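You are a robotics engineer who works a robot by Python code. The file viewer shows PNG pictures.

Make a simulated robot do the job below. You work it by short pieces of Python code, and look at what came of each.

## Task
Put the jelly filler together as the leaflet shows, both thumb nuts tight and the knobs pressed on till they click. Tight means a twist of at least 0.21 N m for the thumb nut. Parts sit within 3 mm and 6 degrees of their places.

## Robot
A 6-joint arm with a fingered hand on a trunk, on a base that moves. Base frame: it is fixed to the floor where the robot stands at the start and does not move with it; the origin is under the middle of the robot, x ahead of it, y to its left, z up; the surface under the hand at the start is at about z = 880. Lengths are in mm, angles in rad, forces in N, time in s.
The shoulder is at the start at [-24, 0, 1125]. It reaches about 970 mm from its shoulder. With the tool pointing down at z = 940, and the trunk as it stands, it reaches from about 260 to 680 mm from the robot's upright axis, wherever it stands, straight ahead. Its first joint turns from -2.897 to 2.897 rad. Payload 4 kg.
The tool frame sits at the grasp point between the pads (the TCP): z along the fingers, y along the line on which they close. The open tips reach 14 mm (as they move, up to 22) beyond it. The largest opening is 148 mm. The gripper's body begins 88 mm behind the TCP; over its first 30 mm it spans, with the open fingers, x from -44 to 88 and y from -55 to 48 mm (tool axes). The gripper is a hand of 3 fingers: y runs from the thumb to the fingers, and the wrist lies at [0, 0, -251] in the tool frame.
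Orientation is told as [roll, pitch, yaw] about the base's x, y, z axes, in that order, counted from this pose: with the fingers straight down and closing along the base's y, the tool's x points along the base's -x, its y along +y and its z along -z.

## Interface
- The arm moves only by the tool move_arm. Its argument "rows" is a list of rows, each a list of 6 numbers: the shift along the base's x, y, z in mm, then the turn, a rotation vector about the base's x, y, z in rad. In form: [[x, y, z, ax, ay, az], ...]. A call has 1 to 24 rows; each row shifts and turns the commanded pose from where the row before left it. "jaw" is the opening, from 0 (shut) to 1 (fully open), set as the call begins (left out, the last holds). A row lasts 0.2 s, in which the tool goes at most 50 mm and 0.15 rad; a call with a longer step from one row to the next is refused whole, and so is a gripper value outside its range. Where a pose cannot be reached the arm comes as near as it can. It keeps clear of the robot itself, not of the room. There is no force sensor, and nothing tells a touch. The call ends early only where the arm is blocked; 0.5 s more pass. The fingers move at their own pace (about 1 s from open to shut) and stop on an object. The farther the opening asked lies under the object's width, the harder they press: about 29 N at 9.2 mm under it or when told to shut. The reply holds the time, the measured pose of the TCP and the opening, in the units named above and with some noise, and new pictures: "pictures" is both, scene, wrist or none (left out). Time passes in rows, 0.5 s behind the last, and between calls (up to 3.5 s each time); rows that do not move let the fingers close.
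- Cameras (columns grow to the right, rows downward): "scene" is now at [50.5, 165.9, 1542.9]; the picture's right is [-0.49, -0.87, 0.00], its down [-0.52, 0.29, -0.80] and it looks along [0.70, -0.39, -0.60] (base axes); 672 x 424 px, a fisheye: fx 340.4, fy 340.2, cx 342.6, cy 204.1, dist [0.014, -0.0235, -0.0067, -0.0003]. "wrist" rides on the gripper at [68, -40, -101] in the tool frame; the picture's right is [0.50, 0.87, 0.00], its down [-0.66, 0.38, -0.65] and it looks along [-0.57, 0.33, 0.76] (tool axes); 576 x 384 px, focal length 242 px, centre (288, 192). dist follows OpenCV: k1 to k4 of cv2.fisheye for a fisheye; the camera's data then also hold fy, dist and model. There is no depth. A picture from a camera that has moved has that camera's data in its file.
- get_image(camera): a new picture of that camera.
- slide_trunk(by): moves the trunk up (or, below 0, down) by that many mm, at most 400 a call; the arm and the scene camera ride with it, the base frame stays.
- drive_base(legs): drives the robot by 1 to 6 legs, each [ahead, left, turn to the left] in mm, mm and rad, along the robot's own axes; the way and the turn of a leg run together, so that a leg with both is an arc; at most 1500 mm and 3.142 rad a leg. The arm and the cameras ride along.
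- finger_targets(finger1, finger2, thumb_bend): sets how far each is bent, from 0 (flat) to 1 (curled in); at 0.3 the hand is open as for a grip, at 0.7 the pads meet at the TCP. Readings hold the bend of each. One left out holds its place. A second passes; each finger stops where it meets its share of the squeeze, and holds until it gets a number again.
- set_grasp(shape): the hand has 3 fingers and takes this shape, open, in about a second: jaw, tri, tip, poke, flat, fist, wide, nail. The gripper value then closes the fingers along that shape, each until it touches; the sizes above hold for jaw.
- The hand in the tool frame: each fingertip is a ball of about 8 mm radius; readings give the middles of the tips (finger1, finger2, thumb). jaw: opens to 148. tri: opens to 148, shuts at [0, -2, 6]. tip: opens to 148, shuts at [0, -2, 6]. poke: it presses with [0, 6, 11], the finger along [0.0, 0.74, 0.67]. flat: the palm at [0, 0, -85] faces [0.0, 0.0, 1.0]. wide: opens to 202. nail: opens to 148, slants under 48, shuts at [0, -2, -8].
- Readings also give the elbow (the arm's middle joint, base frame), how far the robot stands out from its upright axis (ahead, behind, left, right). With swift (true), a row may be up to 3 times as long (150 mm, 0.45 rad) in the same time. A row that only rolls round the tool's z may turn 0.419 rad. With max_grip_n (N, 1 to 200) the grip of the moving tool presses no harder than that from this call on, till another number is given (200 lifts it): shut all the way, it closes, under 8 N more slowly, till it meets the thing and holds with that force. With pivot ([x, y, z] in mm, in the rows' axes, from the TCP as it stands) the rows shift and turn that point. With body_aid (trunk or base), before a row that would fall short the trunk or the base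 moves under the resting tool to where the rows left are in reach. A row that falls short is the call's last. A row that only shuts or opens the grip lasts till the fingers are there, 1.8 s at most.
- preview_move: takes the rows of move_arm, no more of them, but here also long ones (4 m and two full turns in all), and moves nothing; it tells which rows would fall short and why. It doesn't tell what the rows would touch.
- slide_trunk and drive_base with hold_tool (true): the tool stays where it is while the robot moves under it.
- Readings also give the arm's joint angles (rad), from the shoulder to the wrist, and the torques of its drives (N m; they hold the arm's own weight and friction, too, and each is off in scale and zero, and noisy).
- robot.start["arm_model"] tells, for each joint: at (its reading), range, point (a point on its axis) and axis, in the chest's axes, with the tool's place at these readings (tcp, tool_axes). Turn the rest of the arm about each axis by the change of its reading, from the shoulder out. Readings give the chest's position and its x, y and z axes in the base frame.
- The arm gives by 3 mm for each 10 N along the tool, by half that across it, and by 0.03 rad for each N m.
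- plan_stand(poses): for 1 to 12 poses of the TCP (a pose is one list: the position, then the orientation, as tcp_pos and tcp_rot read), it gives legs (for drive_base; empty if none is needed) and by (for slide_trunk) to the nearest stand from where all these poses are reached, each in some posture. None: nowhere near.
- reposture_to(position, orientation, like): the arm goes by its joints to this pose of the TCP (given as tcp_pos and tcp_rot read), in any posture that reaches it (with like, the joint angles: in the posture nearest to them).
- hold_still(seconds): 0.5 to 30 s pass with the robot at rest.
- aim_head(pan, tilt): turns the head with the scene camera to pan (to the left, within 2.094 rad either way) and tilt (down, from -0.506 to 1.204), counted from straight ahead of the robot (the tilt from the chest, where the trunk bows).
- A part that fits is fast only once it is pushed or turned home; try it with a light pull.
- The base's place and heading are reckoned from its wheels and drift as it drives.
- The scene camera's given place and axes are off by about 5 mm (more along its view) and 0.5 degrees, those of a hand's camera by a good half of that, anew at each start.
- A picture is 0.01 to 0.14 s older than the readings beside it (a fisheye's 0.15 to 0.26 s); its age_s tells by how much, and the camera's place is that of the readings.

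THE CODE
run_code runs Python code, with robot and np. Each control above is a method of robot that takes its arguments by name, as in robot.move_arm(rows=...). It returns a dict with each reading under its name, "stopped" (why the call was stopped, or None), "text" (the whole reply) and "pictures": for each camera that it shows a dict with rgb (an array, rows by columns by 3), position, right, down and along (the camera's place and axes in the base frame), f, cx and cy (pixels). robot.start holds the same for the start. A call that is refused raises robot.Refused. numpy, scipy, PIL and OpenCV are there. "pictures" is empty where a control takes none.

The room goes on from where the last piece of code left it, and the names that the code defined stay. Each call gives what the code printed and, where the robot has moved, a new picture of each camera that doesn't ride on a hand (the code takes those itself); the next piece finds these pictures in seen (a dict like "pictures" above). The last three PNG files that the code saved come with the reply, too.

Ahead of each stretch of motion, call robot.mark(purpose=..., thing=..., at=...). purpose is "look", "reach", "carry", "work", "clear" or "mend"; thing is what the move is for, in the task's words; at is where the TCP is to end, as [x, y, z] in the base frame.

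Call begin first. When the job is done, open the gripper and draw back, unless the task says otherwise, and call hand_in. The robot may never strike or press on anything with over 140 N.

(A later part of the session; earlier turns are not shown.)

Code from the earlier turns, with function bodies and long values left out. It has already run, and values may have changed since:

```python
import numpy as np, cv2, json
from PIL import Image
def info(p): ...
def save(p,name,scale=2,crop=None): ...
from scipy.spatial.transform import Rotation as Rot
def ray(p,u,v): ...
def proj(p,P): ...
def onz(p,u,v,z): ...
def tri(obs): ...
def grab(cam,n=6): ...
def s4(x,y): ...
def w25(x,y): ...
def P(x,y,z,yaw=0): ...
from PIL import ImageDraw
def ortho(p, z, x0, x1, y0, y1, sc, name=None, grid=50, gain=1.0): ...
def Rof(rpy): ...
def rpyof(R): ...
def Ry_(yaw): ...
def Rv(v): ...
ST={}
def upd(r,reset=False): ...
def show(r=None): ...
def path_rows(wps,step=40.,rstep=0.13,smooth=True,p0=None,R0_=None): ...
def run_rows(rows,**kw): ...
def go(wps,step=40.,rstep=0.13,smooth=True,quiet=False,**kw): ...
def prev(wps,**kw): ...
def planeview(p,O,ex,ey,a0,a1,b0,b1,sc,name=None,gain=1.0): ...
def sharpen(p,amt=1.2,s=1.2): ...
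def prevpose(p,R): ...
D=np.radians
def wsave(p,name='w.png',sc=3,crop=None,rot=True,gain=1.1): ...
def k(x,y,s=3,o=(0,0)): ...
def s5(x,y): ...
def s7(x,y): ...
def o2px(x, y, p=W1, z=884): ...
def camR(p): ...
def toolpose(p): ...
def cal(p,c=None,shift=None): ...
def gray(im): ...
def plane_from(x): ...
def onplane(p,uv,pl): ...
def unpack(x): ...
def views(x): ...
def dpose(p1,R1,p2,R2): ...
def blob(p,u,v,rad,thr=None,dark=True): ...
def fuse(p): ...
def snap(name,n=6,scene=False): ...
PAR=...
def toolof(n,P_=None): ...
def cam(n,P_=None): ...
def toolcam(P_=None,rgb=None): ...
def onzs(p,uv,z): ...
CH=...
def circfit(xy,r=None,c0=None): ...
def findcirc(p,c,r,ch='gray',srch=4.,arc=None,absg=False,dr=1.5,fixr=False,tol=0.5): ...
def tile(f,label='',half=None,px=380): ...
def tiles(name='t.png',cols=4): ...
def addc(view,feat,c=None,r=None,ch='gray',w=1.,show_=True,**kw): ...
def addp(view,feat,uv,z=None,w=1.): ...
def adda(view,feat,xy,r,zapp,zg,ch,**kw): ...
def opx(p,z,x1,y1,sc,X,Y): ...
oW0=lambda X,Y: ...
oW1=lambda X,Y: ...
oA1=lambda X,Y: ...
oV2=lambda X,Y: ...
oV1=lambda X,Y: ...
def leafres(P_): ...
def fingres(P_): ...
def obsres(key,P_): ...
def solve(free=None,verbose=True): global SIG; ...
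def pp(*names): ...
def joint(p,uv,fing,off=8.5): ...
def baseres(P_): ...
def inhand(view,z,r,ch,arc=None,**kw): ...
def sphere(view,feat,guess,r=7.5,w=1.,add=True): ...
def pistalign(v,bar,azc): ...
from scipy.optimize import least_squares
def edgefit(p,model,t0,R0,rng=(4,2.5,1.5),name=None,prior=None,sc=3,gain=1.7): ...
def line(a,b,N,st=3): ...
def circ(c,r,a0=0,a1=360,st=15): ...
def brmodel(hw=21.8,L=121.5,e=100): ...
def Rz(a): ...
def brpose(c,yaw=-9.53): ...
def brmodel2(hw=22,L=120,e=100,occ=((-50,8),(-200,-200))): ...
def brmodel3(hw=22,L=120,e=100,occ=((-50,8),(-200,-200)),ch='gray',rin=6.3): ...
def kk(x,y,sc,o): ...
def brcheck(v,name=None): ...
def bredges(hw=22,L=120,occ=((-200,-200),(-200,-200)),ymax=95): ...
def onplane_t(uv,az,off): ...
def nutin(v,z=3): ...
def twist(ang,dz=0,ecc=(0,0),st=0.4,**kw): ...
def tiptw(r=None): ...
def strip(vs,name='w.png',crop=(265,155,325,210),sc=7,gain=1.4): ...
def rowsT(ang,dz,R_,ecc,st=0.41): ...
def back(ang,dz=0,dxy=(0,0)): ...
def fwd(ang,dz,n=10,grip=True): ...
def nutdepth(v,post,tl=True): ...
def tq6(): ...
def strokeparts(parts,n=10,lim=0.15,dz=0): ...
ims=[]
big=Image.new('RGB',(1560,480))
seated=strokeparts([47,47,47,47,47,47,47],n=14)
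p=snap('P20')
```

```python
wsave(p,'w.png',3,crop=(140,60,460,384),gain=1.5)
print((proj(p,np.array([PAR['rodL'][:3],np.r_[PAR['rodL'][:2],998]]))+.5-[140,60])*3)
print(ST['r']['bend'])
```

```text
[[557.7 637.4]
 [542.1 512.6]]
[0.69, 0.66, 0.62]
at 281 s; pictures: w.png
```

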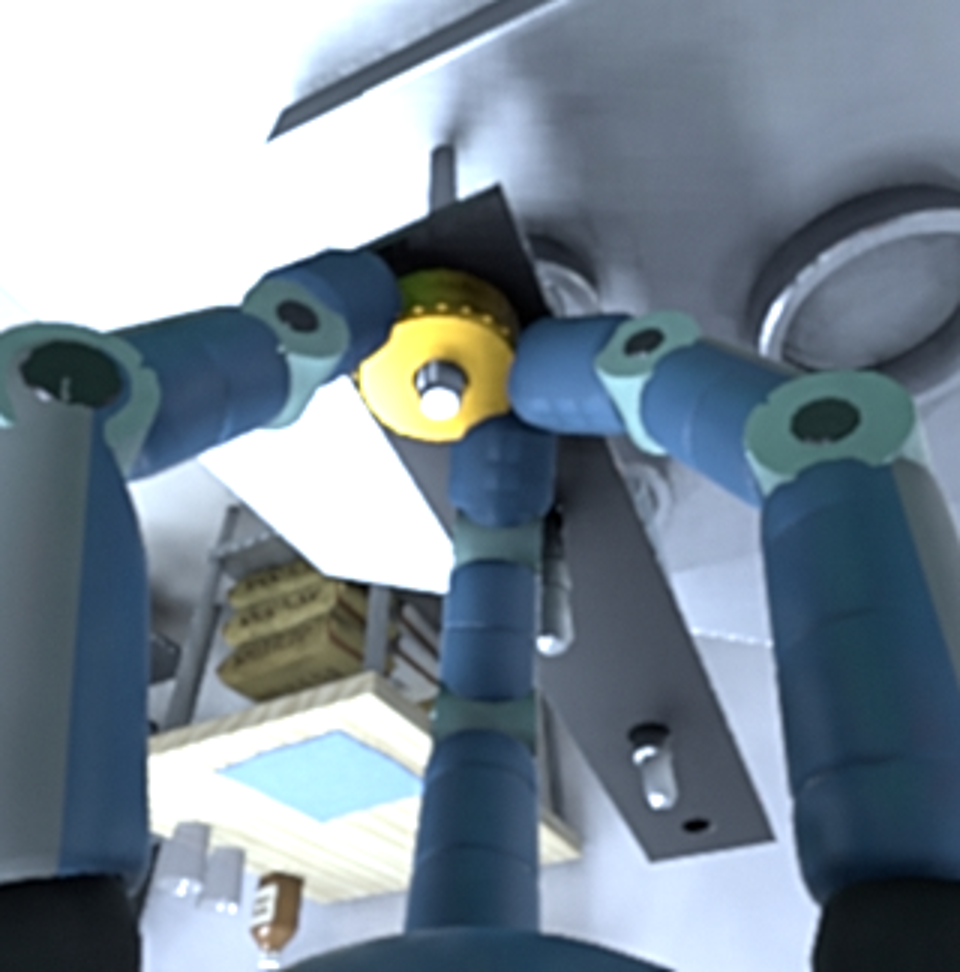

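```python
Rb_=Rz(D(-9.53)); C0=np.array([550.1,-218,997.5])
def edgepts(v,side,s0,s1,hw=22,th=8):
    p=cam(v); cb=Rb_.T@(p['position']-C0); bottom=side*cb[0]>hw
    P_,N_=line([side*hw,s0,-th*bottom],[side*hw,s1,-th*bottom],[side,0,0],2)
    W=P_@Rb_.T+C0; uv=proj(p,W); tv=proj(p,W+Rb_[:,1]*.1)-uv; n=np.stack([tv[:,1],-tv[:,0]],1); n/=np.linalg.norm(n,axis=1)[:,None]
    n*=np.sign(((proj(p,W+side*Rb_[:,0]*.1)-uv)*n).sum(1))[:,None]
    img=CH['gray'](np.asarray(p['rgb'],np.float32)).astype(np.float32); s=np.arange(-4,4.01,.1)[:,None,None]
    sm=lambda q:cv2.remap(img,q[...,0].astype(np.float32),q[...,1].astype(np.float32),cv2.INTER_CUBIC,borderMode=cv2.BORDER_REPLICATE)
    g=sm(uv+(s+.8)*n)-sm(uv+(s-.8)*n); i=g.argmax(0); ok=(i>0)&(i<len(s)-1)&(g.max(0)>15)&(uv[:,1]>3)&(uv[:,1]<380)
    return v,side,bottom,P_[ok,1],(uv+s[i,0]*n)[ok],n[ok]
EP=[edgepts('N12',-1,20,95),edgepts('N12',1,10,95),edgepts('N12',-1,-115,-80),edgepts('N12',1,-115,-10),edgepts('P4',-1,30,90),edgepts('P4',1,30,80),
    edgepts('P18',-1,30,80),edgepts('P18',1,30,80),edgepts('P8',-1,20,70),edgepts('P8',1,20,70),edgepts('P17',1,50,110),edgepts('P20',-1,50,85),edgepts('P20',1,-110,50)]
def eres(x,each=False):
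    out=[]
    for v,side,b,s,uv,n in EP:
        P_=np.c_[np.full(len(s),side*x[2]+x[0])+s*x[4]/1000,s,np.full(len(s),x[1]-x[3]*b)]
        out.append(((proj(cam(v),P_@Rb_.T+C0)-uv)*n).sum(1))
    return out if each else np.r_[np.concatenate(out),(x[3]-8)/1.]
s_=least_squares(eres,[0,0,22,8,0],loss='soft_l1',f_scale=.5); print(s_.x+[0,997.5,0,0,0])
for E,o in zip(EP,eres(s_.x,True)): print(E[:3],len(o),np.median(o).round(2) if len(o) else '')
# nut top from several azimuths
for v in('P17','P18','P19','P20'):
    pv=cam(v); az=np.degrees(np.arctan2(*(pv['position']-PAR['pLtop'][:3])[[1,0]]))
    f=findcirc(pv,np.r_[PAR['pLtop'][:2],1008],4.9,'yellow',srch=2.5,absg=True,arc=[(az-100,az+100)],dr=.5); tile(f,'hole')
    d=f['c']-pv['position']; h=d[:2]/np.linalg.norm(d[:2]); s=((PAR['pLtop'][:2]-pv['position'][:2])@h)/(d[:2]@h); print(v,f['c'],f['r'],(pv['position']+s*d)[2])
tiles()
```

```text
[  -1.4 1000.8   21.2   11.5    5. ]
('N12', -1, np.True_) 29 -0.01
('N12', 1, np.False_) 42 -0.2
('N12', -1, np.True_) 17 0.73
('N12', 1, np.False_) 52 -0.29
('P4', -1, np.True_) 30 -1.4
('P4', 1, np.False_) 25 0.53
('P18', -1, np.False_) 12 0.03
('P18', 1, np.False_) 16 0.31
('P8', -1, np.False_) 25 0.52
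('P8', 1, np.False_) 25 -0.72
('P17', 1, np.True_) 25 -1.26
('P20', -1, np.False_) 17 1.04
('P20', 1, np.True_) 80 0.63
P17 [ 565.2 -118.5 1008. ] 4.886852747119849 1010.0602994200445
P18 [ 566.  -117.8 1008. ] 4.673639306328766 1009.6719389207922
P19 [ 566.2 -119.3 1008. ] 4.301263362391337 1007.617518795895
P20 [ 565.9 -120.  1008. ] 4.749956073997482 1009.3577502876253
at 281 s; pictures: t.png
```

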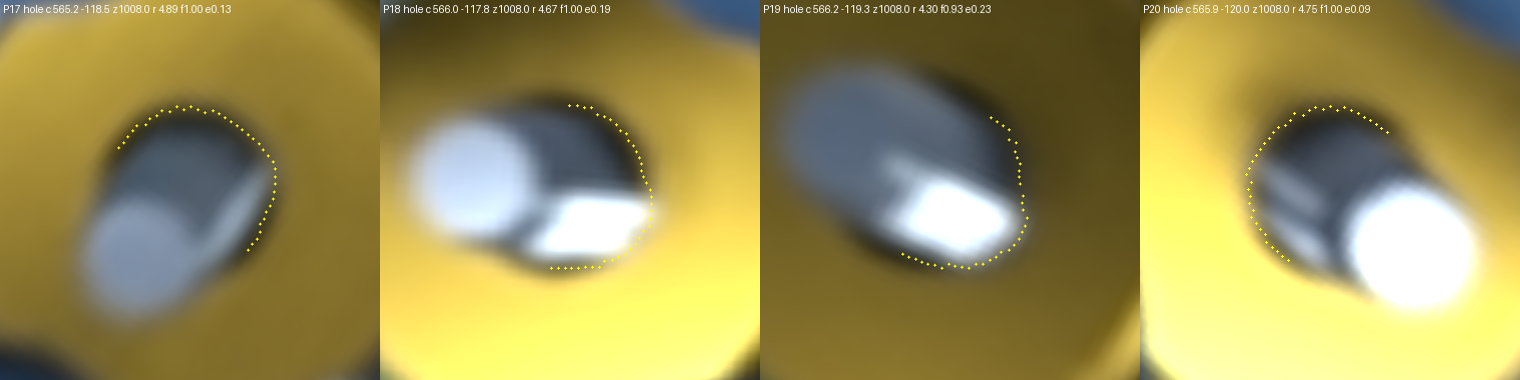

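```python
run_rows([[0.]*6],jaw=35/148,max_grip_n=20); show(); p=snap('P21')
r=upd(robot.finger_targets(finger1=.65,finger2=.65,thumb_bend=.65)); show(); print(r['bend']); p=snap('P22')
def tighten(name,step=9,nmax=6,lim=.33):
    vs=[]
    for i in range(nmax):
        run_rows(rowsT(-D(step),0,ST['cR'],(0,0))); r=ST['r']; v='%s_%d'%(name,i); snap(v); vs.append(v)
        print(v,'q6',r['joint angles'][6],'tq',r['joint torques'][4:],'tw',tiptw(),'pos',r['tcp_pos'],r['bend'])
        if tq6()>lim or abs(tiptw()[0]).max()>22: break
    return vs
vs=tighten('P23',nmax=4); strip(['P22']+vs,crop=(255,145,335,215),sc=4)
```

```text
t 282.4 stop None pos [567.1, -120.1, 1013.3] rot [0.003, 0.0, -2.71] w 32.9 | cmd [566.9, -118.1, 1011.7] [0.0, 0.0, -2.705]
   q [0.796, 0.468, 0.0, 1.587, 0.112, 0.995, 0.29] tq [0.97, -16.22, -0.06, -6.11, 0.02, 0.38, -0.1] tips [[11.0, 18.4, 1.7], [-13.9, 17.8, 4.5], [-0.2, -24.0, 4.7]]
t 283.7 stop None pos [565.3, -117.9, 1015.1] rot [0.003, -0.002, -2.71] w 24.7 | cmd [566.9, -118.1, 1011.7] [0.0, 0.0, -2.705]
   q [0.794, 0.466, 0.0, 1.588, 0.112, 0.995, 0.29] tq [0.65, -15.85, -0.19, -6.77, 0.14, -0.41, 0.0] tips [[12.0, 19.1, 2.6], [-17.5, 12.0, 6.9], [0.5, -19.6, 5.2]]
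[0.65, 0.62, 0.63]
P23_0 q6 0.445 tq [0.31, 0.13, 0.01] tw (array([31.4, -3.5,  0.6]), np.float64(9.5)) pos [566.4, -118.2, 1015.7] [0.67, 0.62, 0.67]
at 284 s; pictures: scene, w.png
```

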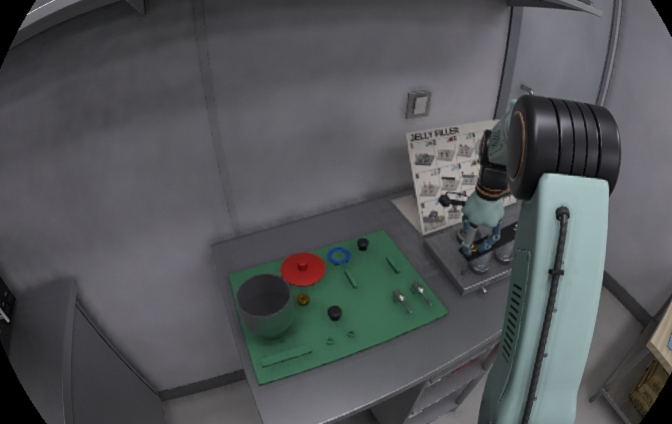

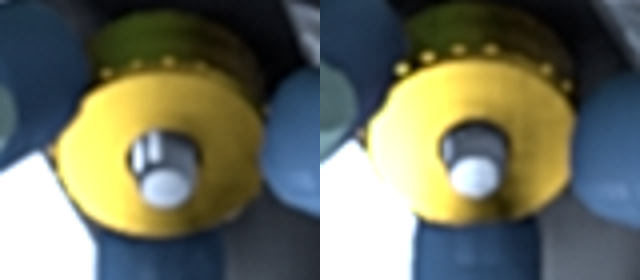

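```python
ims=[]
for v in ('P19','P21','P22','P23_0'):
    a=np.clip(sharpen(cam(v),.8)['rgb']*1.6,0,255).astype(np.uint8); ims.append(Image.fromarray(a).crop((190,100,420,300)).resize((690,600),Image.BICUBIC))
big=Image.new('RGB',(1380,1200)); [big.paste(im,(690*(i%2),600*(i//2))) for i,im in enumerate(ims)]; big.save('w.png')
print(ST['r']['text'])
```

```text
time_s: 284.4
tcp_pos: [566.4, -118.2, 1015.7]
tcp_rot: [0.001, 0.0, -2.864]
gripper_width: 24.4
shape: fingers
bend: [0.67, 0.62, 0.67]
fingertips: [[9.6, 17.6, 1.3], [-17.1, 11.3, 8.6], [0.2, -19.1, 10.0]]
joint angles: [0.796, 0.468, 0.0, 1.581, 0.11, 1.0, 0.445]
joint torques: [0.22, -14.83, 0.04, -5.54, 0.31, 0.13, 0.01]
elbow: [358.0, 111.6, 1422.4]
joints allow a turn about the tool's z of: [2.443, -3.316]
trunk travel left (down, up): [-275.0, 42.0]
robot x, y, heading: [198.7, 256.0, 0.003]
stands out: [447.0, 278.0, 364.0, 435.0]
chest position: [145.9, 256.9, 1129.8]
chest axes: [[0.9913, 0.0021, -0.1318], [-0.0022, 1.0, -0.0001], [0.1318, 0.0003, 0.9913]]
head pan, tilt: [-0.513, 0.644]
at 284 s; pictures: w.png
```

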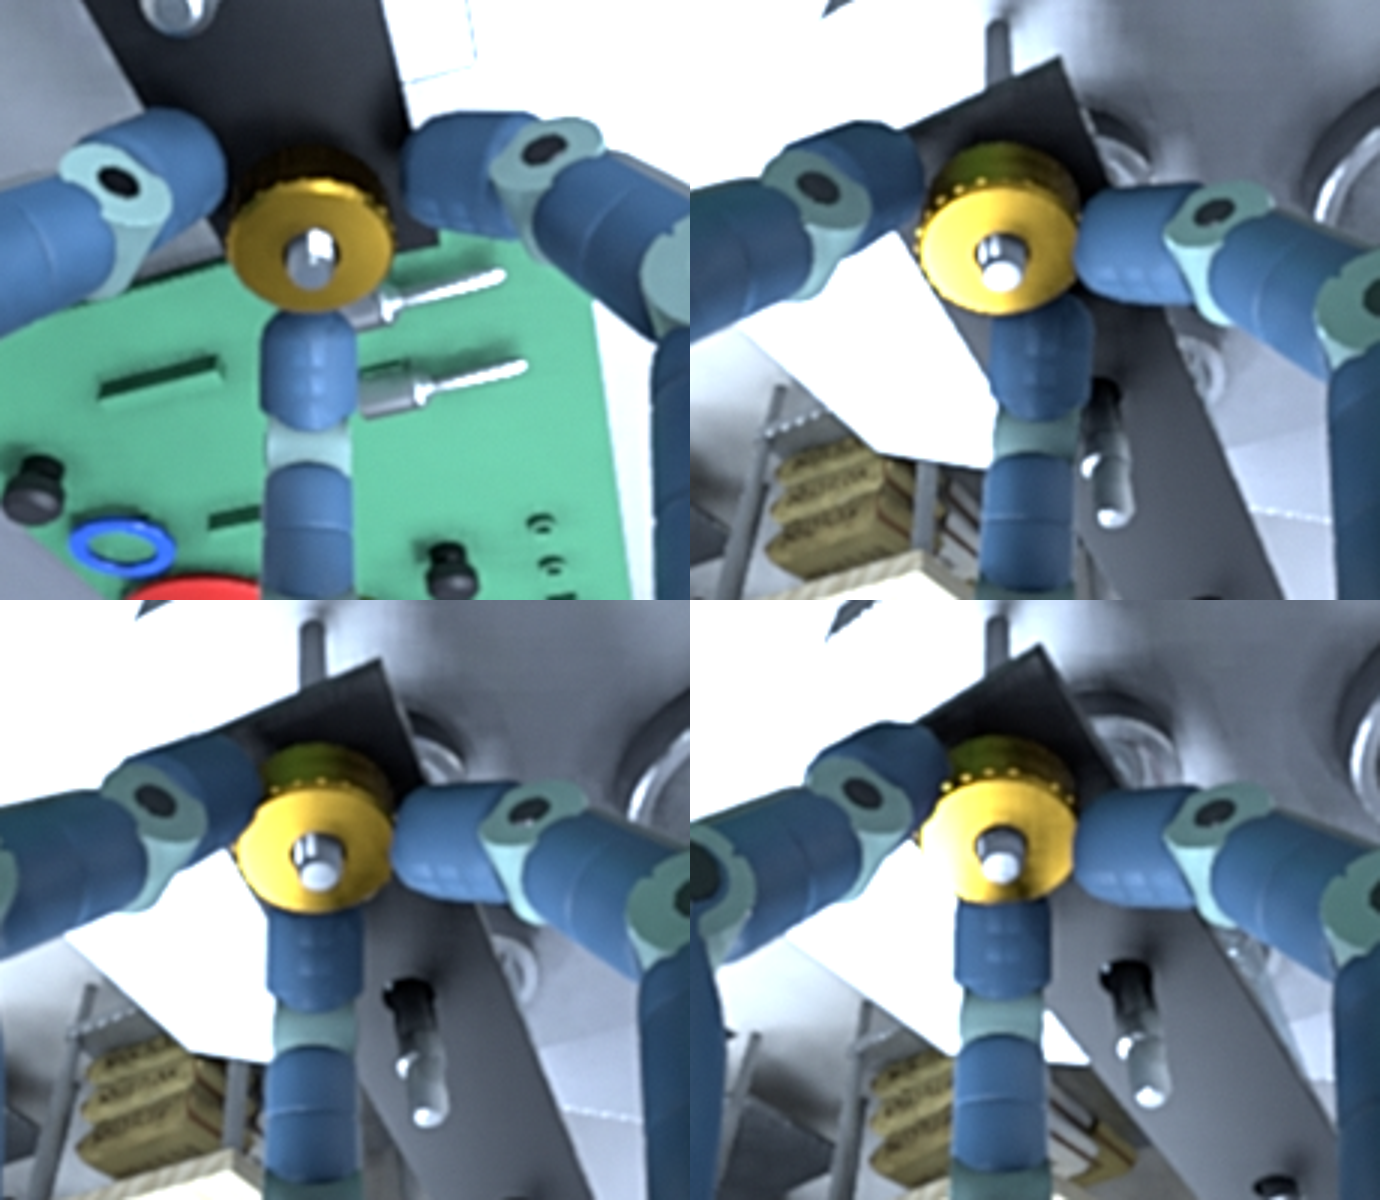

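```python
robot.mark(purpose='mend',thing='thumb nut on the left post',at=[567,-119,1013])
run_rows([[0,0,1.2,0,0,0],[0.]*6,[0.]*6,[0.]*6],jaw=50/148,max_grip_n=200); show(); print(ST['r']['bend'],ST['r']['shape'])
p=snap('P24'); wsave(p,'w.png',4,crop=(190,100,420,300),gain=1.6)
```

```text
t 286.5 stop None pos [567.7, -118.4, 1014.0] rot [-0.001, -0.002, -2.864] w 49.2 | cmd [566.9, -118.1, 1012.9] [0.0, 0.0, -2.862]
   q [0.794, 0.469, 0.0, 1.585, 0.112, 0.998, 0.445] tq [1.41, -16.48, -0.19, -6.32, -0.13, -0.08, -0.05] tips [[28.4, 16.7, 5.9], [-27.1, 15.8, 5.9], [-0.1, -33.2, 5.5]]
[0.57, 0.57, 0.57] tri
at 286 s; pictures: scene, w.png
```

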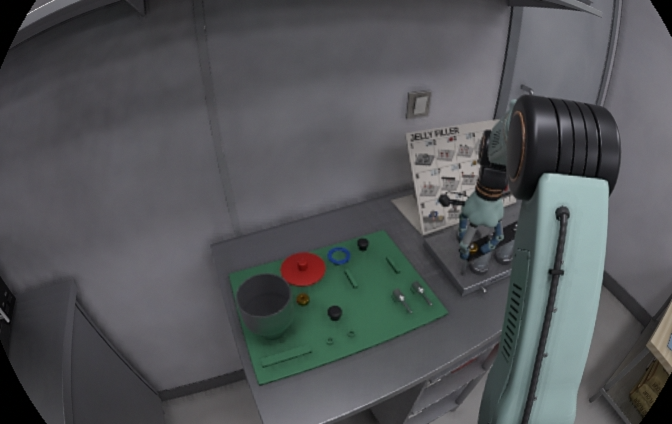

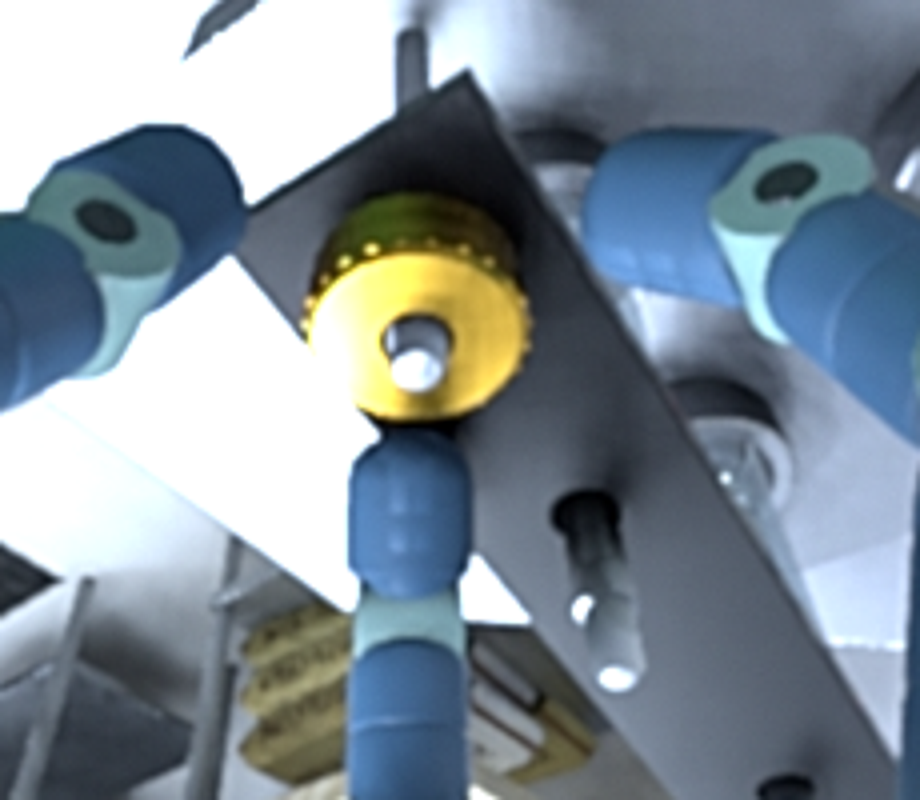

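```python
def brdraw(v,t_,R_,name='w.png',crop=(190,100,460,384),sc=4,gain=1.5,L=121):
    p=cam(v); a=np.clip(sharpen(p,.8)['rgb']*gain,0,255).astype(np.uint8); im=Image.fromarray(a).crop(crop); im=im.resize((im.width*sc,im.height*sc),Image.BICUBIC); d=ImageDraw.Draw(im)
    pts=[line([-22,-L,0],[-22,L,0],[0,0,0],4)[0],line([22,-L,0],[22,L,0],[0,0,0],4)[0],line([-22,-L,0],[22,-L,0],[0,0,0],4)[0],line([-22,L,0],[22,L,0],[0,0,0],4)[0]]+[circ([0,s,0],r_,0,360,30)[0] for s,r_ in[(45,6.2),(-45,6.2),(-100,5)]]
    for u in (proj(p,np.concatenate(pts)@R_.T+t_)+.5-crop[:2])*sc: d.ellipse([u[0]-1.5,u[1]-1.5,u[0]+1.5,u[1]+1.5],fill=(255,0,0))
    for nm in('pRtop','rodR','rodL','pLtop'):
        u=(proj(p,PAR[nm][:3])+.5-crop[:2])*sc; d.ellipse([u[0]-3,u[1]-3,u[0]+3,u[1]+3],fill=(0,255,0))
    im.save(name)
brdraw('P24',C0,Rb_)
```

```text
at 286 s; pictures: w.png
```

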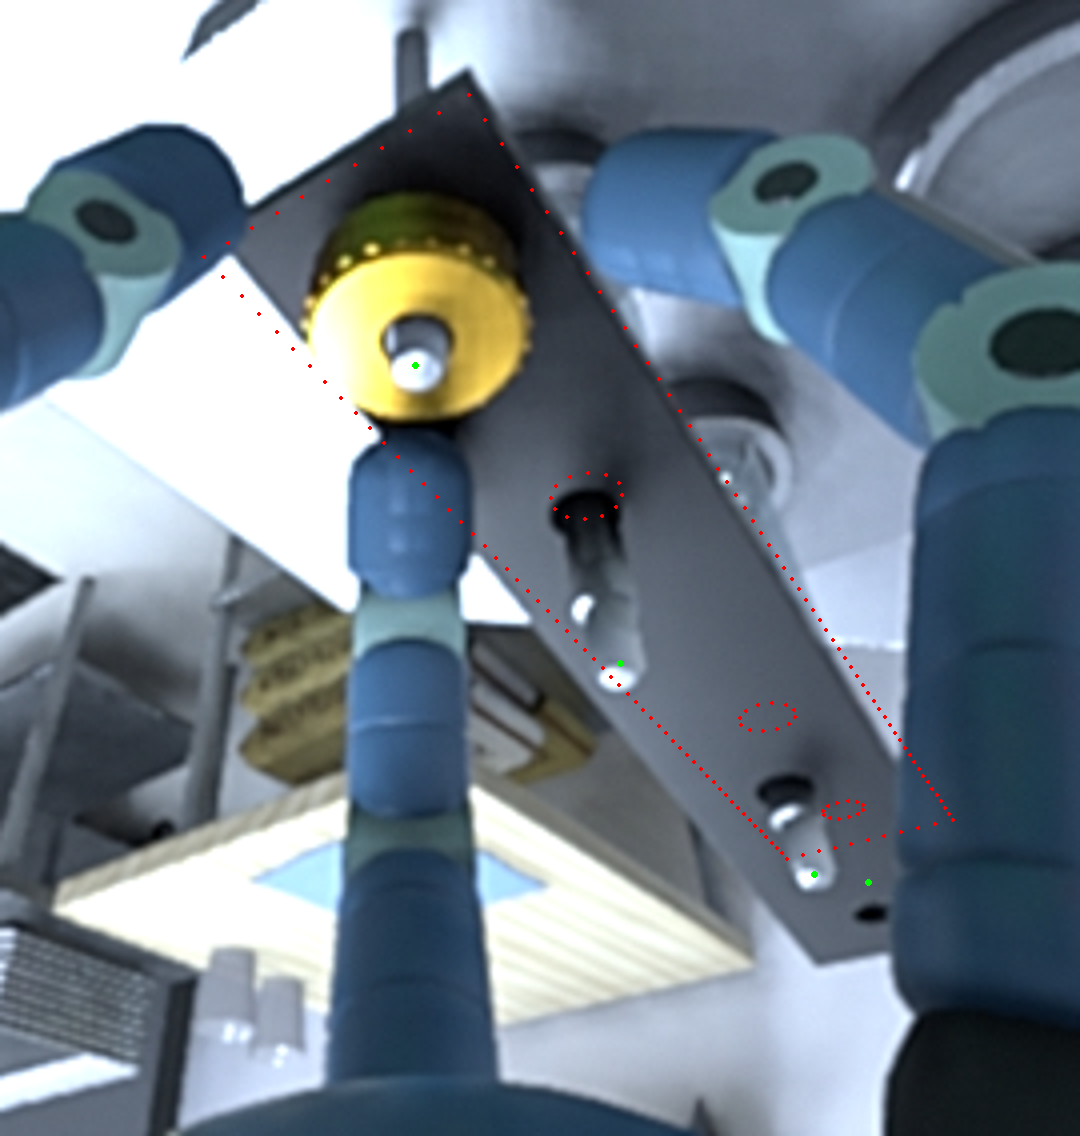

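```python
def tilted(th,dx=0,dy=0,yaw=-9.53):
    R_=Rz(D(yaw))@Rv([-D(th),0,0]); piv=C0+Rb_@[dx,63+dy,-8]; return piv+R_@[0,-63,8],R_
def brfit(v,th0,segs,holes=(45,-45),name=None,**kw):
    p=cam(v); t_,R_=tilted(th0); cb=R_.T@(p['position']-t_); m=[]
    for side,a,b in segs: 
        z=-8 if side*cb[0]>22 else 0; m.append((*line([side*22,a,z],[side*22,b,z],[side,0,0]),'gray',0))
    for s in holes: m.append((*circ([0,s,0],6.1 if abs(s)<50 else 4.8,10,171,10),'gray',-1))
    t2,R2,e_,n_=edgefit(p,m,t_,R_,rng=(4,2.5,1.5),prior=np.array([2,2,3,.05,.02,.02]))
    print(v,t2.round(1),np.degrees(Rot.from_matrix(R2).as_euler('xyz')).round(2),round(e_,2),n_,'top at right post',(t2+R2@[0,-100,0]).round(1),'at left barrel rim',(t2+R2@[0,63,0]).round(1))
    if name: brdraw(v,t2,R2,name,**kw)
    return t2,R2
t_,R_=brfit('P24',8.3,[(1,-45,115),(-1,-115,10),(-1,90,115)],holes=(45,-45,-100),name='w.png')
```

```text
P24 [ 549.1 -218.4 1007.5] [-8.8 -0.2 -9.2] 0.37 141 top at right post [ 533.3 -316.  1022.8] at left barrel rim [ 559.1 -157.   997.9]
at 286 s; pictures: w.png
```

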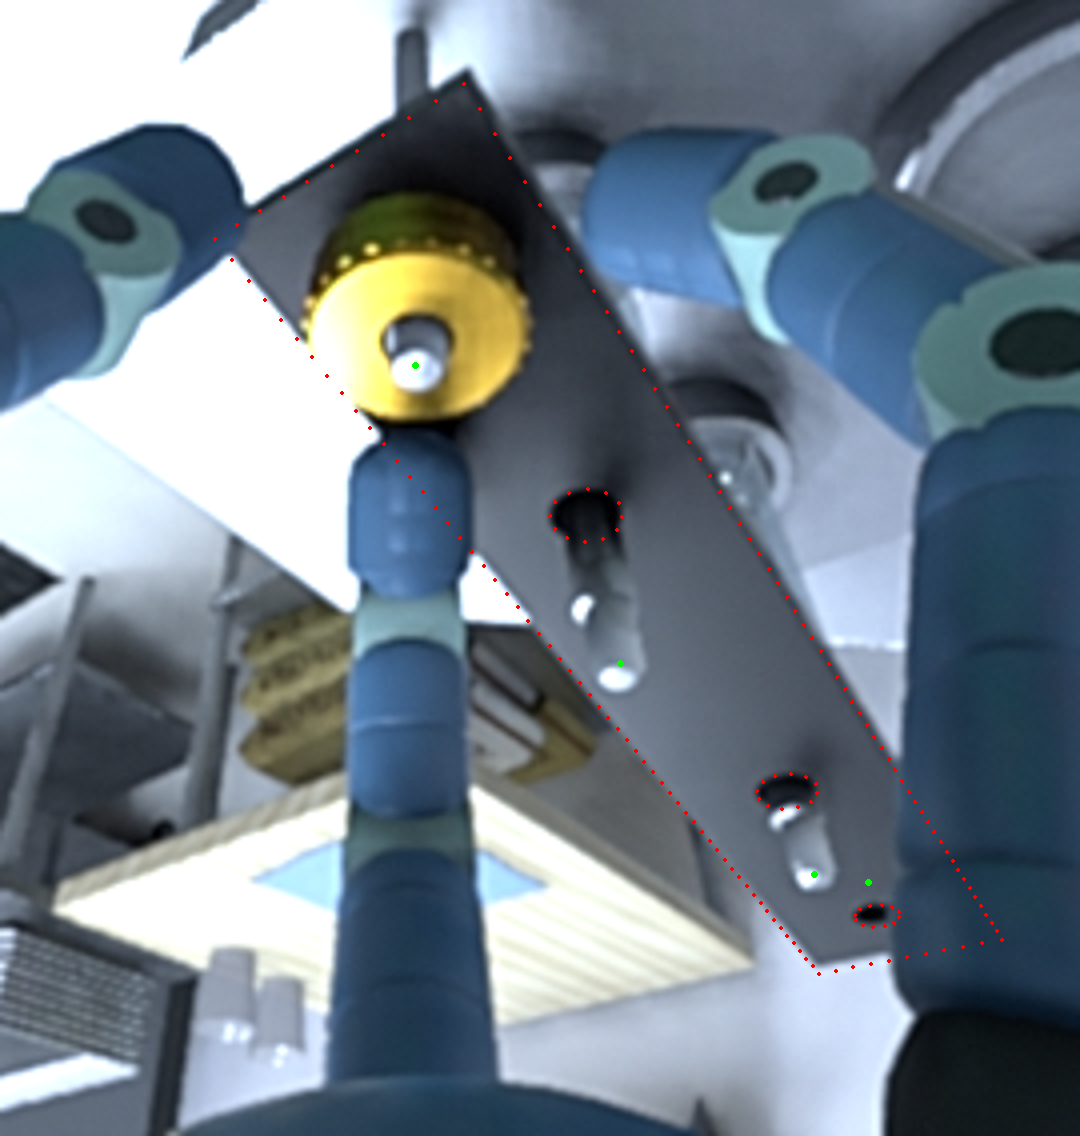

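```python
ECC=(-.4,.3)
ST['cp']=ST['cp']; d=np.array([566.3,-118.9])-ST['cp'][:2]
run_rows([[float(d[0]),float(d[1]),0,0,0,0],[0.]*6]+rowsT(D(196),0.8,ST['cR'],ECC),jaw=23/148,max_grip_n=12); show(); print(tiptw())
p=snap('P25'); nutdepth('P25','pLtop',False)
def undo_back(ang,dz=0): return run_rows([[0.]*6]+rowsT(-D(ang),dz,ST['cR'],ECC),jaw=37/148)
undo_back(338); show()
run_rows([[0.]*6]+rowsT(D(150),0.6,ST['cR'],ECC),jaw=23/148,max_grip_n=12); show(); print(tiptw())
p=snap('P26'); nutdepth('P26','pLtop',False)
t_,R_=brfit('P26',5.2,[(1,-45,60),(-1,-115,-10)],holes=(-45,-100),name='w.png')
```

```text
t 289.1 stop None pos [566.7, -118.9, 1014.5] rot [0.001, -0.001, 0.559] w 28.0 | cmd [565.8, -119.8, 1013.7] [0.0, 0.0, 0.559]
   q [0.799, 0.471, 0.0, 1.583, 0.115, 1.0, -2.985] tq [3.22, -17.93, -0.16, -8.06, -0.64, -0.46, -0.04] tips [[17.5, 11.0, 4.8], [-16.6, 10.2, 4.7], [0.1, -19.3, 4.5]]
(array([ 2.2, -1.6,  0.3]), np.float64(0.3))
P25 post [ 563.6 -122.5] nut top below post top -0.2 TCP z 1014.3
t 293.4 stop None pos [566.0, -120.1, 1014.4] rot [-0.003, 0.005, 0.94] w 36.9 | cmd [566.0, -119.8, 1013.7] [0.0, 0.0, 0.942]
   q [0.798, 0.468, 0.0, 1.585, 0.11, 0.997, 2.923] tq [1.51, -16.73, -0.21, -6.97, -0.05, -0.1, 0.02] tips [[23.7, 13.0, 6.6], [-23.2, 13.1, 5.2], [-0.6, -26.4, 5.5]]
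t 296.6 stop None pos [567.8, -118.5, 1015.9] rot [0.0, -0.001, -2.727] w 28.4 | cmd [566.2, -118.9, 1014.3] [0.0, 0.0, -2.723]
   q [0.796, 0.468, 0.0, 1.583, 0.11, 1.0, 0.309] tq [0.18, -19.95, 0.1, -8.13, 0.38, -0.16, -0.03] tips [[16.5, 9.9, 4.8], [-16.9, 9.3, 5.1], [0.0, -20.8, 5.5]]
(array([1. , 1.2, 0. ]), np.float64(0.7))
P26 post [ 566.3 -119.7] nut top below post top 5.93 TCP z 1015.8
P26 [ 549.2 -219.8 1005. ] [-3.8 -0.1 -9.9] 0.33 89 top at right post [ 532.  -318.1 1011.7] at left barrel rim [ 560.  -157.9 1000.8]
at 297 s; pictures: scene, w.png
```

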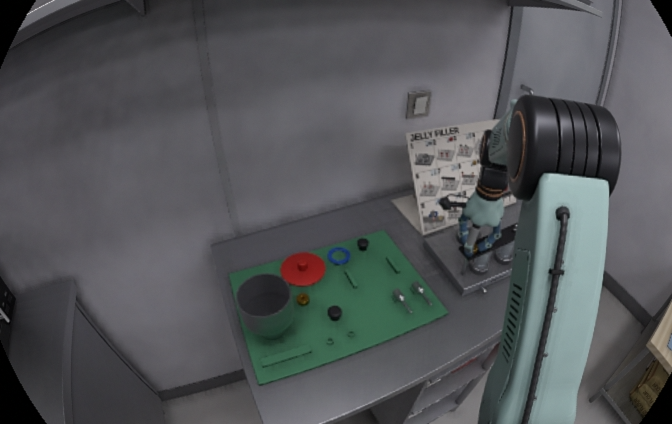

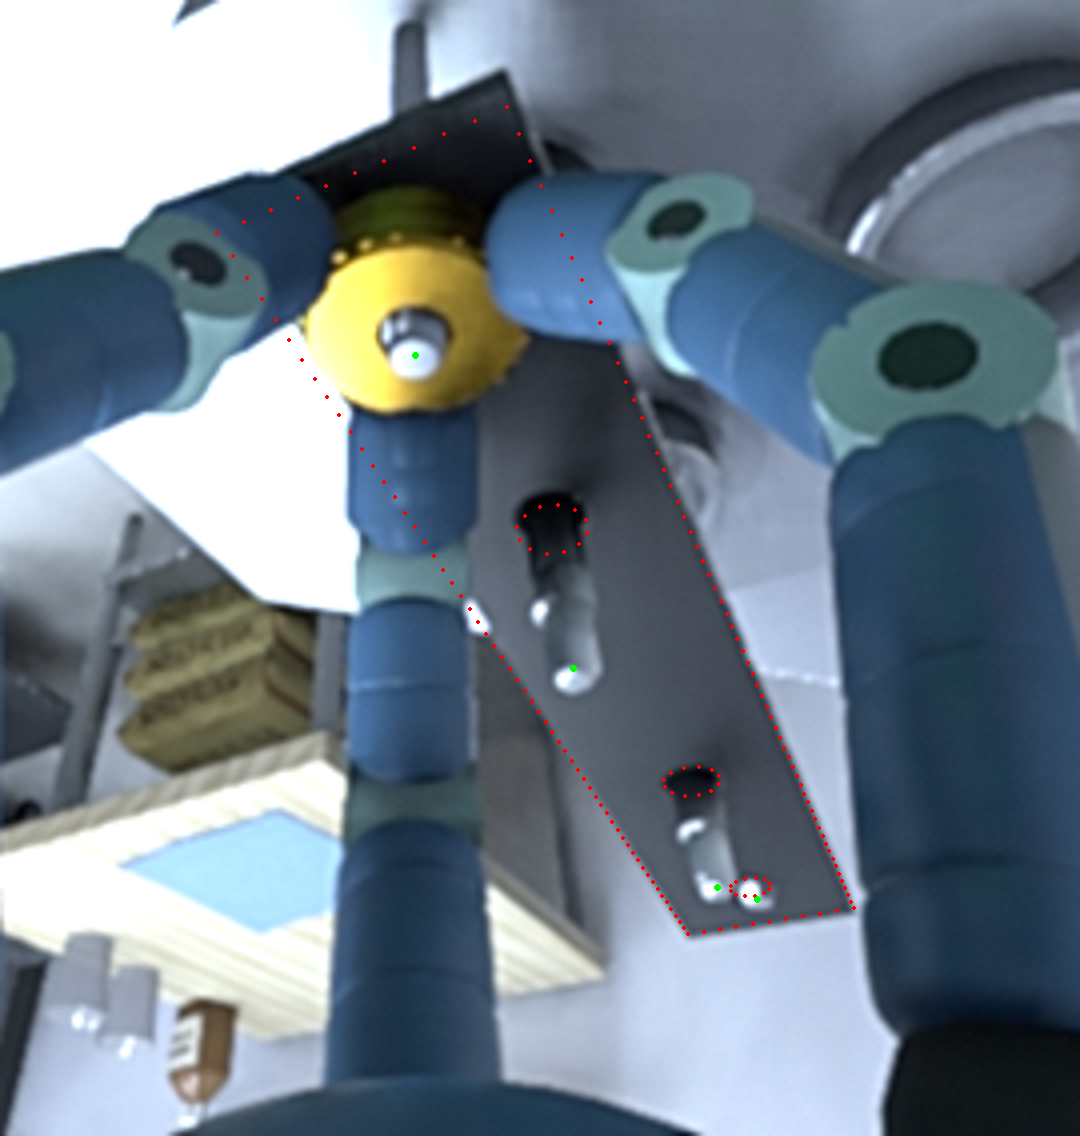

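```python
run_rows(rowsT(D(188),0.8,ST['cR'],ECC)); show()
undo_back(338)
run_rows([[0.]*6]+rowsT(D(150),0.6,ST['cR'],ECC),jaw=23/148,max_grip_n=12); show(); print(tiptw())
p=snap('P27'); nutdepth('P27','pLtop',False)
def endlift(v,segs=[(1,-115,60),(-1,-115,-30)],name=None):
    p=cam(v); best=None
    for th in np.arange(-.5,6,.5):
        t_,R_=tilted(th); cb=R_.T@(p['position']-t_)
        m=[(*line([s*22,a,-8*(s*cb[0]>22)],[s*22,b,-8*(s*cb[0]>22)],[s,0,0]),'gray',0) for s,a,b in segs]+[(*line([-20,-121,0],[20,-121,0],[0,-1,0]),'gray',0)]+[(*circ([0,s,0],6.1,10,171,10),'gray',-1) for s in(45,-45)]
        t2,R2,e_,n_=edgefit(p,m,t_,R_,rng=(2.5,1.5),prior=np.array([1,.5,.7,.02,.005,.01]))
        sc=n_/(e_+.3)
        if best is None or sc>best[0]: best=(sc,t2,R2,e_,n_)
    _,t2,R2,e_,n_=best
    print(v,t2.round(1),np.degrees(Rot.from_matrix(R2).as_euler('xyz')).round(2),round(e_,2),n_,'top at right post',(t2+R2@[0,-100,0]).round(1),'at left rim',(t2+R2@[0,63,0]).round(1))
    if name: brdraw(v,t2,R2,name)
endlift('P26'); endlift('P27',name='w.png')
```

```text
t 298.7 stop None pos [566.7, -119.1, 1015.0] rot [0.004, -0.003, 0.552] w 28.4 | cmd [565.8, -119.8, 1015.1] [0.0, 0.0, 0.559]
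   q [0.798, 0.469, 0.0, 1.58, 0.117, 1.005, -2.978] tq [2.45, -20.39, -0.15, -8.29, -0.29, -0.28, -0.05] tips [[16.5, 9.9, 4.8], [-16.9, 9.3, 5.1], [-0.4, -19.7, 4.6]]
t 305.5 stop None pos [567.0, -119.4, 1016.2] rot [0.002, 0.003, -2.723] w 26.4 | cmd [566.2, -118.9, 1015.7] [0.0, 0.0, -2.723]
   q [0.798, 0.464, 0.0, 1.585, 0.115, 1.0, 0.298] tq [1.82, -17.77, 0.05, -6.84, -0.3, 0.66, -0.09] tips [[16.8, 10.2, 5.3], [-16.7, 9.5, 4.7], [-0.1, -18.4, 4.6]]
(array([ 1.3,  0.4, -0.3]), np.float64(0.4))
P27 post [ 566.6 -120.3] nut top below post top 4.91 TCP z 1016.9
P26 [ 549.1 -220.1 1003.7] [-5.   0.  -9.9] 0.32 119 top at right post [ 531.9 -318.2 1012.5] at left rim [ 559.9 -158.3  998.2]
P27 [ 549.7 -221.2 1000.6] [-2.5  0.1 -9.6] 0.32 120 top at right post [ 533.1 -319.7 1004.9] at left rim [ 560.2 -159.1  997.9]
at 306 s; pictures: scene, w.png
```

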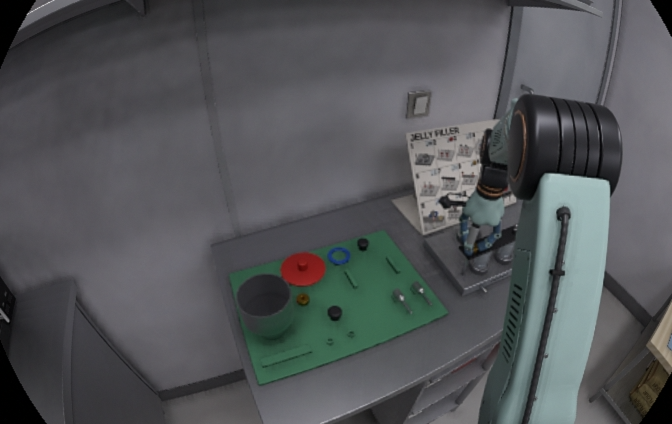

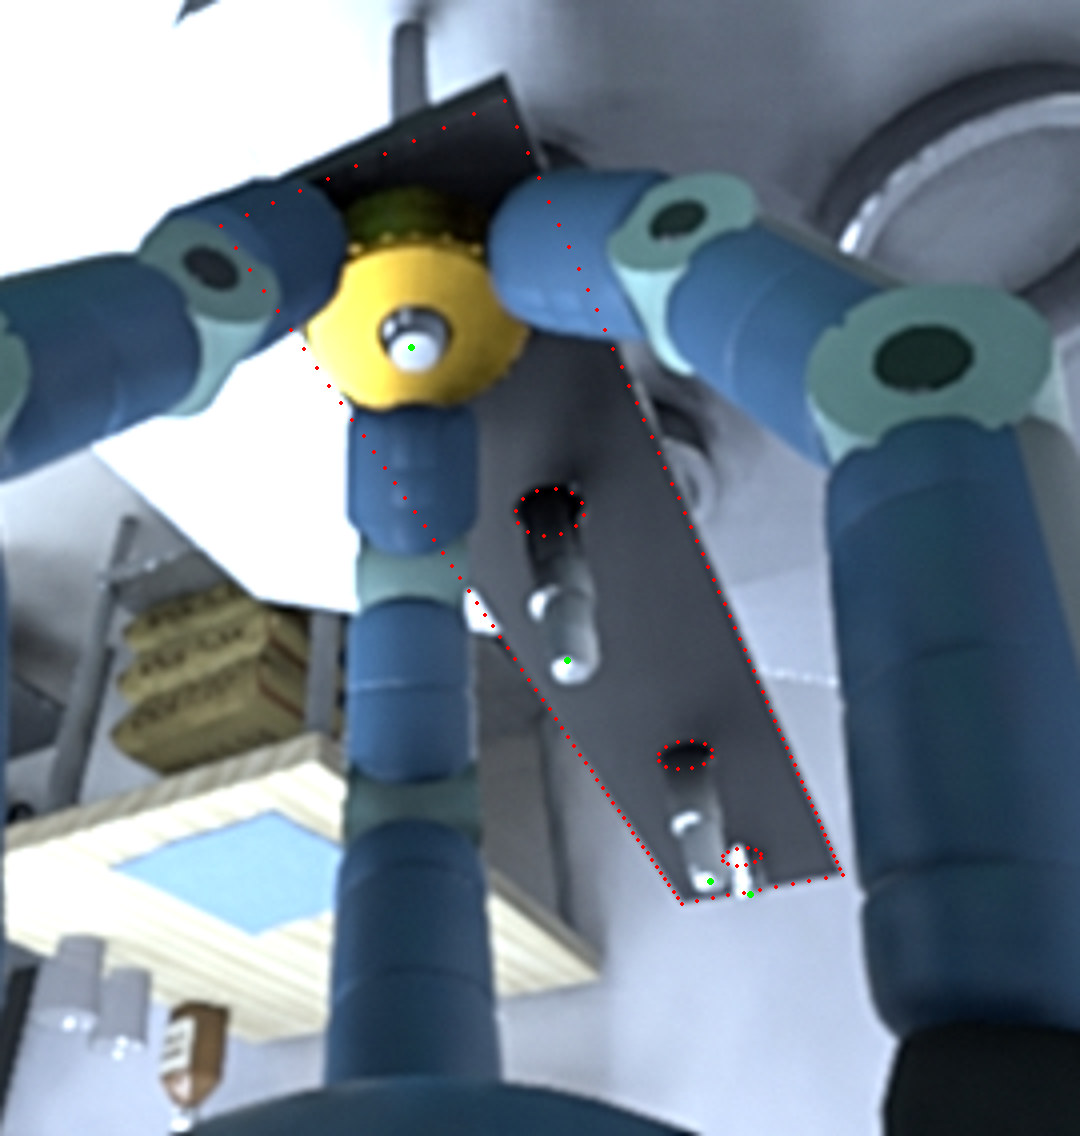

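```python
run_rows(rowsT(D(188),0.8,ST['cR'],ECC)); show()
undo_back(262)
run_rows([[0.]*6]+rowsT(D(74),0.3,ST['cR'],ECC),jaw=23/148,max_grip_n=12); show(); print(tiptw())
p=snap('P28'); nutdepth('P28','pLtop',False)
endlift('P28',name='w.png')
```

```text
t 307.8 stop None pos [565.9, -120.1, 1017.4] rot [-0.001, 0.004, 0.561] w 27.7 | cmd [565.8, -119.8, 1016.5] [0.0, 0.0, 0.559]
   q [0.798, 0.464, 0.0, 1.581, 0.108, 1.004, -2.979] tq [1.54, -18.88, -0.07, -7.47, 0.02, -0.31, -0.05] tips [[16.8, 10.2, 5.3], [-16.7, 9.5, 4.7], [-0.1, -18.4, 4.6]]
t 313.6 stop None pos [566.6, -119.4, 1017.5] rot [0.002, -0.003, -2.725] w 28.0 | cmd [566.2, -118.9, 1016.8] [0.0, 0.0, -2.723]
   q [0.796, 0.463, 0.0, 1.581, 0.11, 1.005, 0.307] tq [1.73, -17.76, 0.07, -7.95, -0.02, 0.16, -0.06] tips [[16.4, 9.5, 4.7], [-18.0, 9.8, 5.4], [0.5, -20.5, 5.2]]
(array([0.1, 1.4, 1.4]), np.float64(1.0))
P28 post [ 566.3 -119.2] nut top below post top 4.19 TCP z 1017.9
P28 [ 548.9 -222.6  996.4] [-1.5  0.1 -9.2] 0.31 119 top at right post [ 532.9 -321.3  999. ] at left rim [ 559.  -160.5  994.7]
at 314 s; pictures: scene, w.png
```

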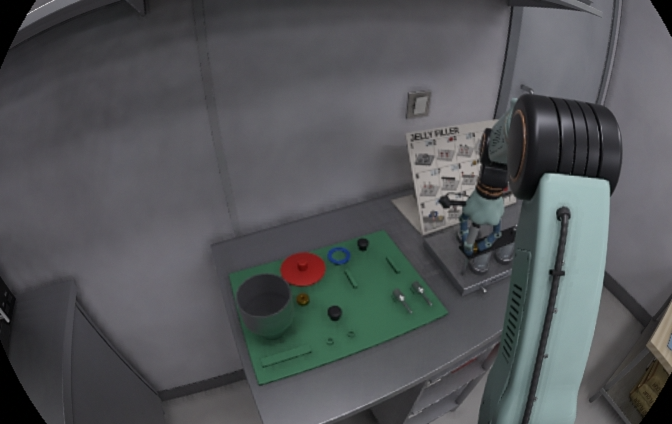

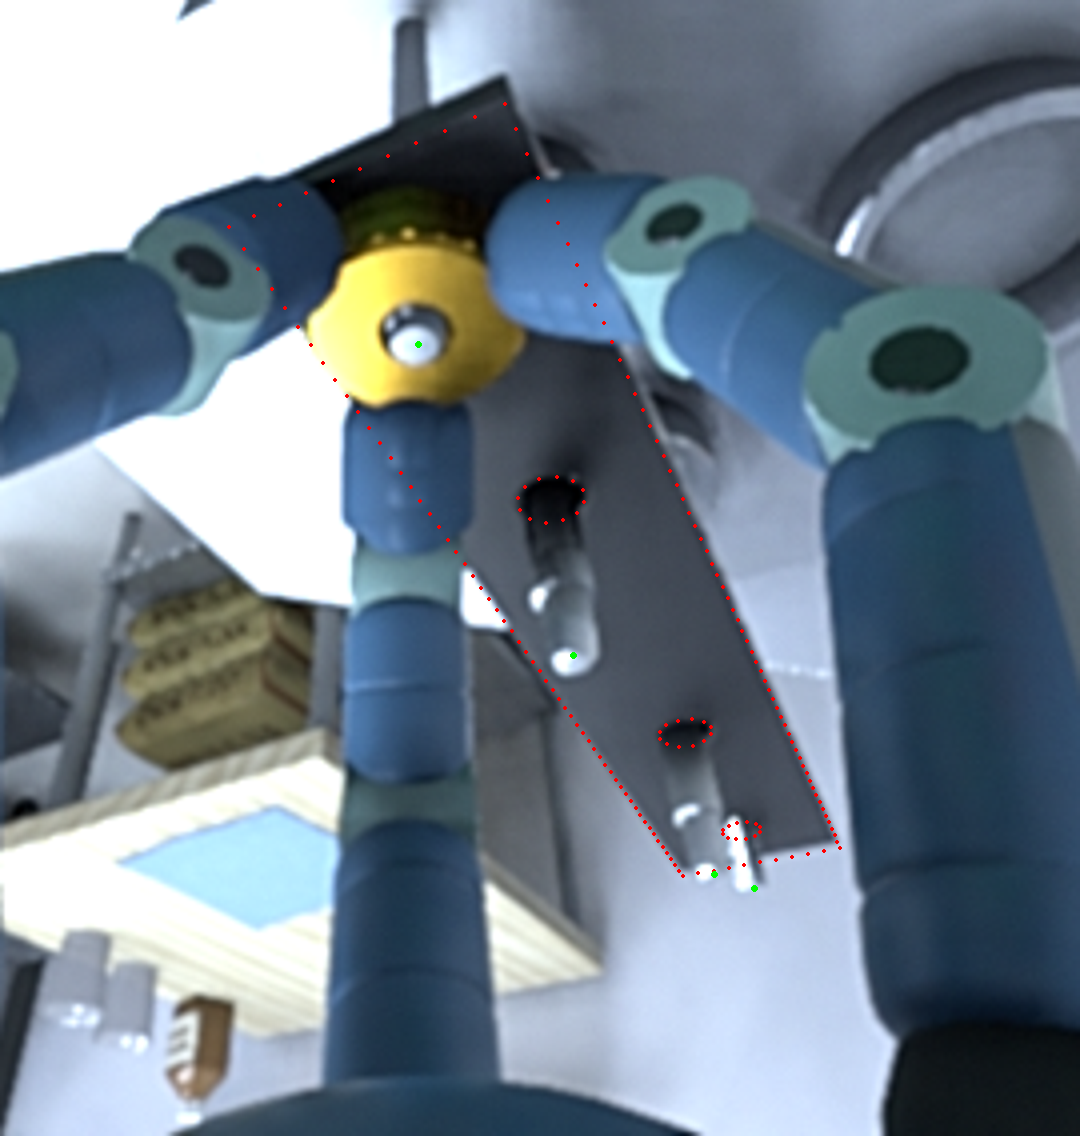

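```python
run_rows(rowsT(D(62),0.25,ST['cR'],ECC)); show()
p=snap('P29'); nutdepth('P29','pLtop',False)
brdraw('P29',C0,Rb_,'w.png',crop=(130,100,400,384))
def edgez(v,segs):
    # height of the bridge's top, from its two long edges and known width, near the right end
    EPs=[edgepts(v,s,a,b) for s,a,b in segs]
    def rs(x): return np.concatenate([((proj(cam(v),np.c_[np.full(len(s),side*21.6+x[0]),s,x[1]*(63-s)/163-8*b]@Rb_.T+C0)-uv)*n).sum(1) for v_,side,b,s,uv,n in EPs])
    s_=least_squares(rs,[0,0],loss='soft_l1',f_scale=.5); print(v,s_.x.round(2),np.std(s_.fun).round(2),len(s_.fun))
edgez('P8',[(1,-115,60),(-1,-115,60)]); edgez('P28',[(1,-115,40),(-1,-115,-30)]); edgez('P29',[(1,-115,-30),(-1,-115,40)])
```

```text
t 314.7 stop None pos [565.9, -119.3, 1017.7] rot [0.003, 0.001, -1.64] w 28.2 | cmd [565.7, -118.9, 1017.0] [0.0, 0.0, -1.641]
   q [0.798, 0.461, 0.0, 1.585, 0.115, 1.004, -0.782] tq [0.96, -18.57, -0.08, -7.96, -0.04, -0.08, -0.08] tips [[16.4, 9.5, 4.7], [-18.0, 9.8, 5.4], [0.8, -18.7, 4.1]]
P29 post [ 565.6 -117.8] nut top below post top 0.55 TCP z 1018.5
P8 [-0.5  5.7] 0.72 142
P28 [0.1 1.2] 0.21 112
P29 [1.5 0.5] 0.16 66
at 315 s; pictures: scene, w.png
```

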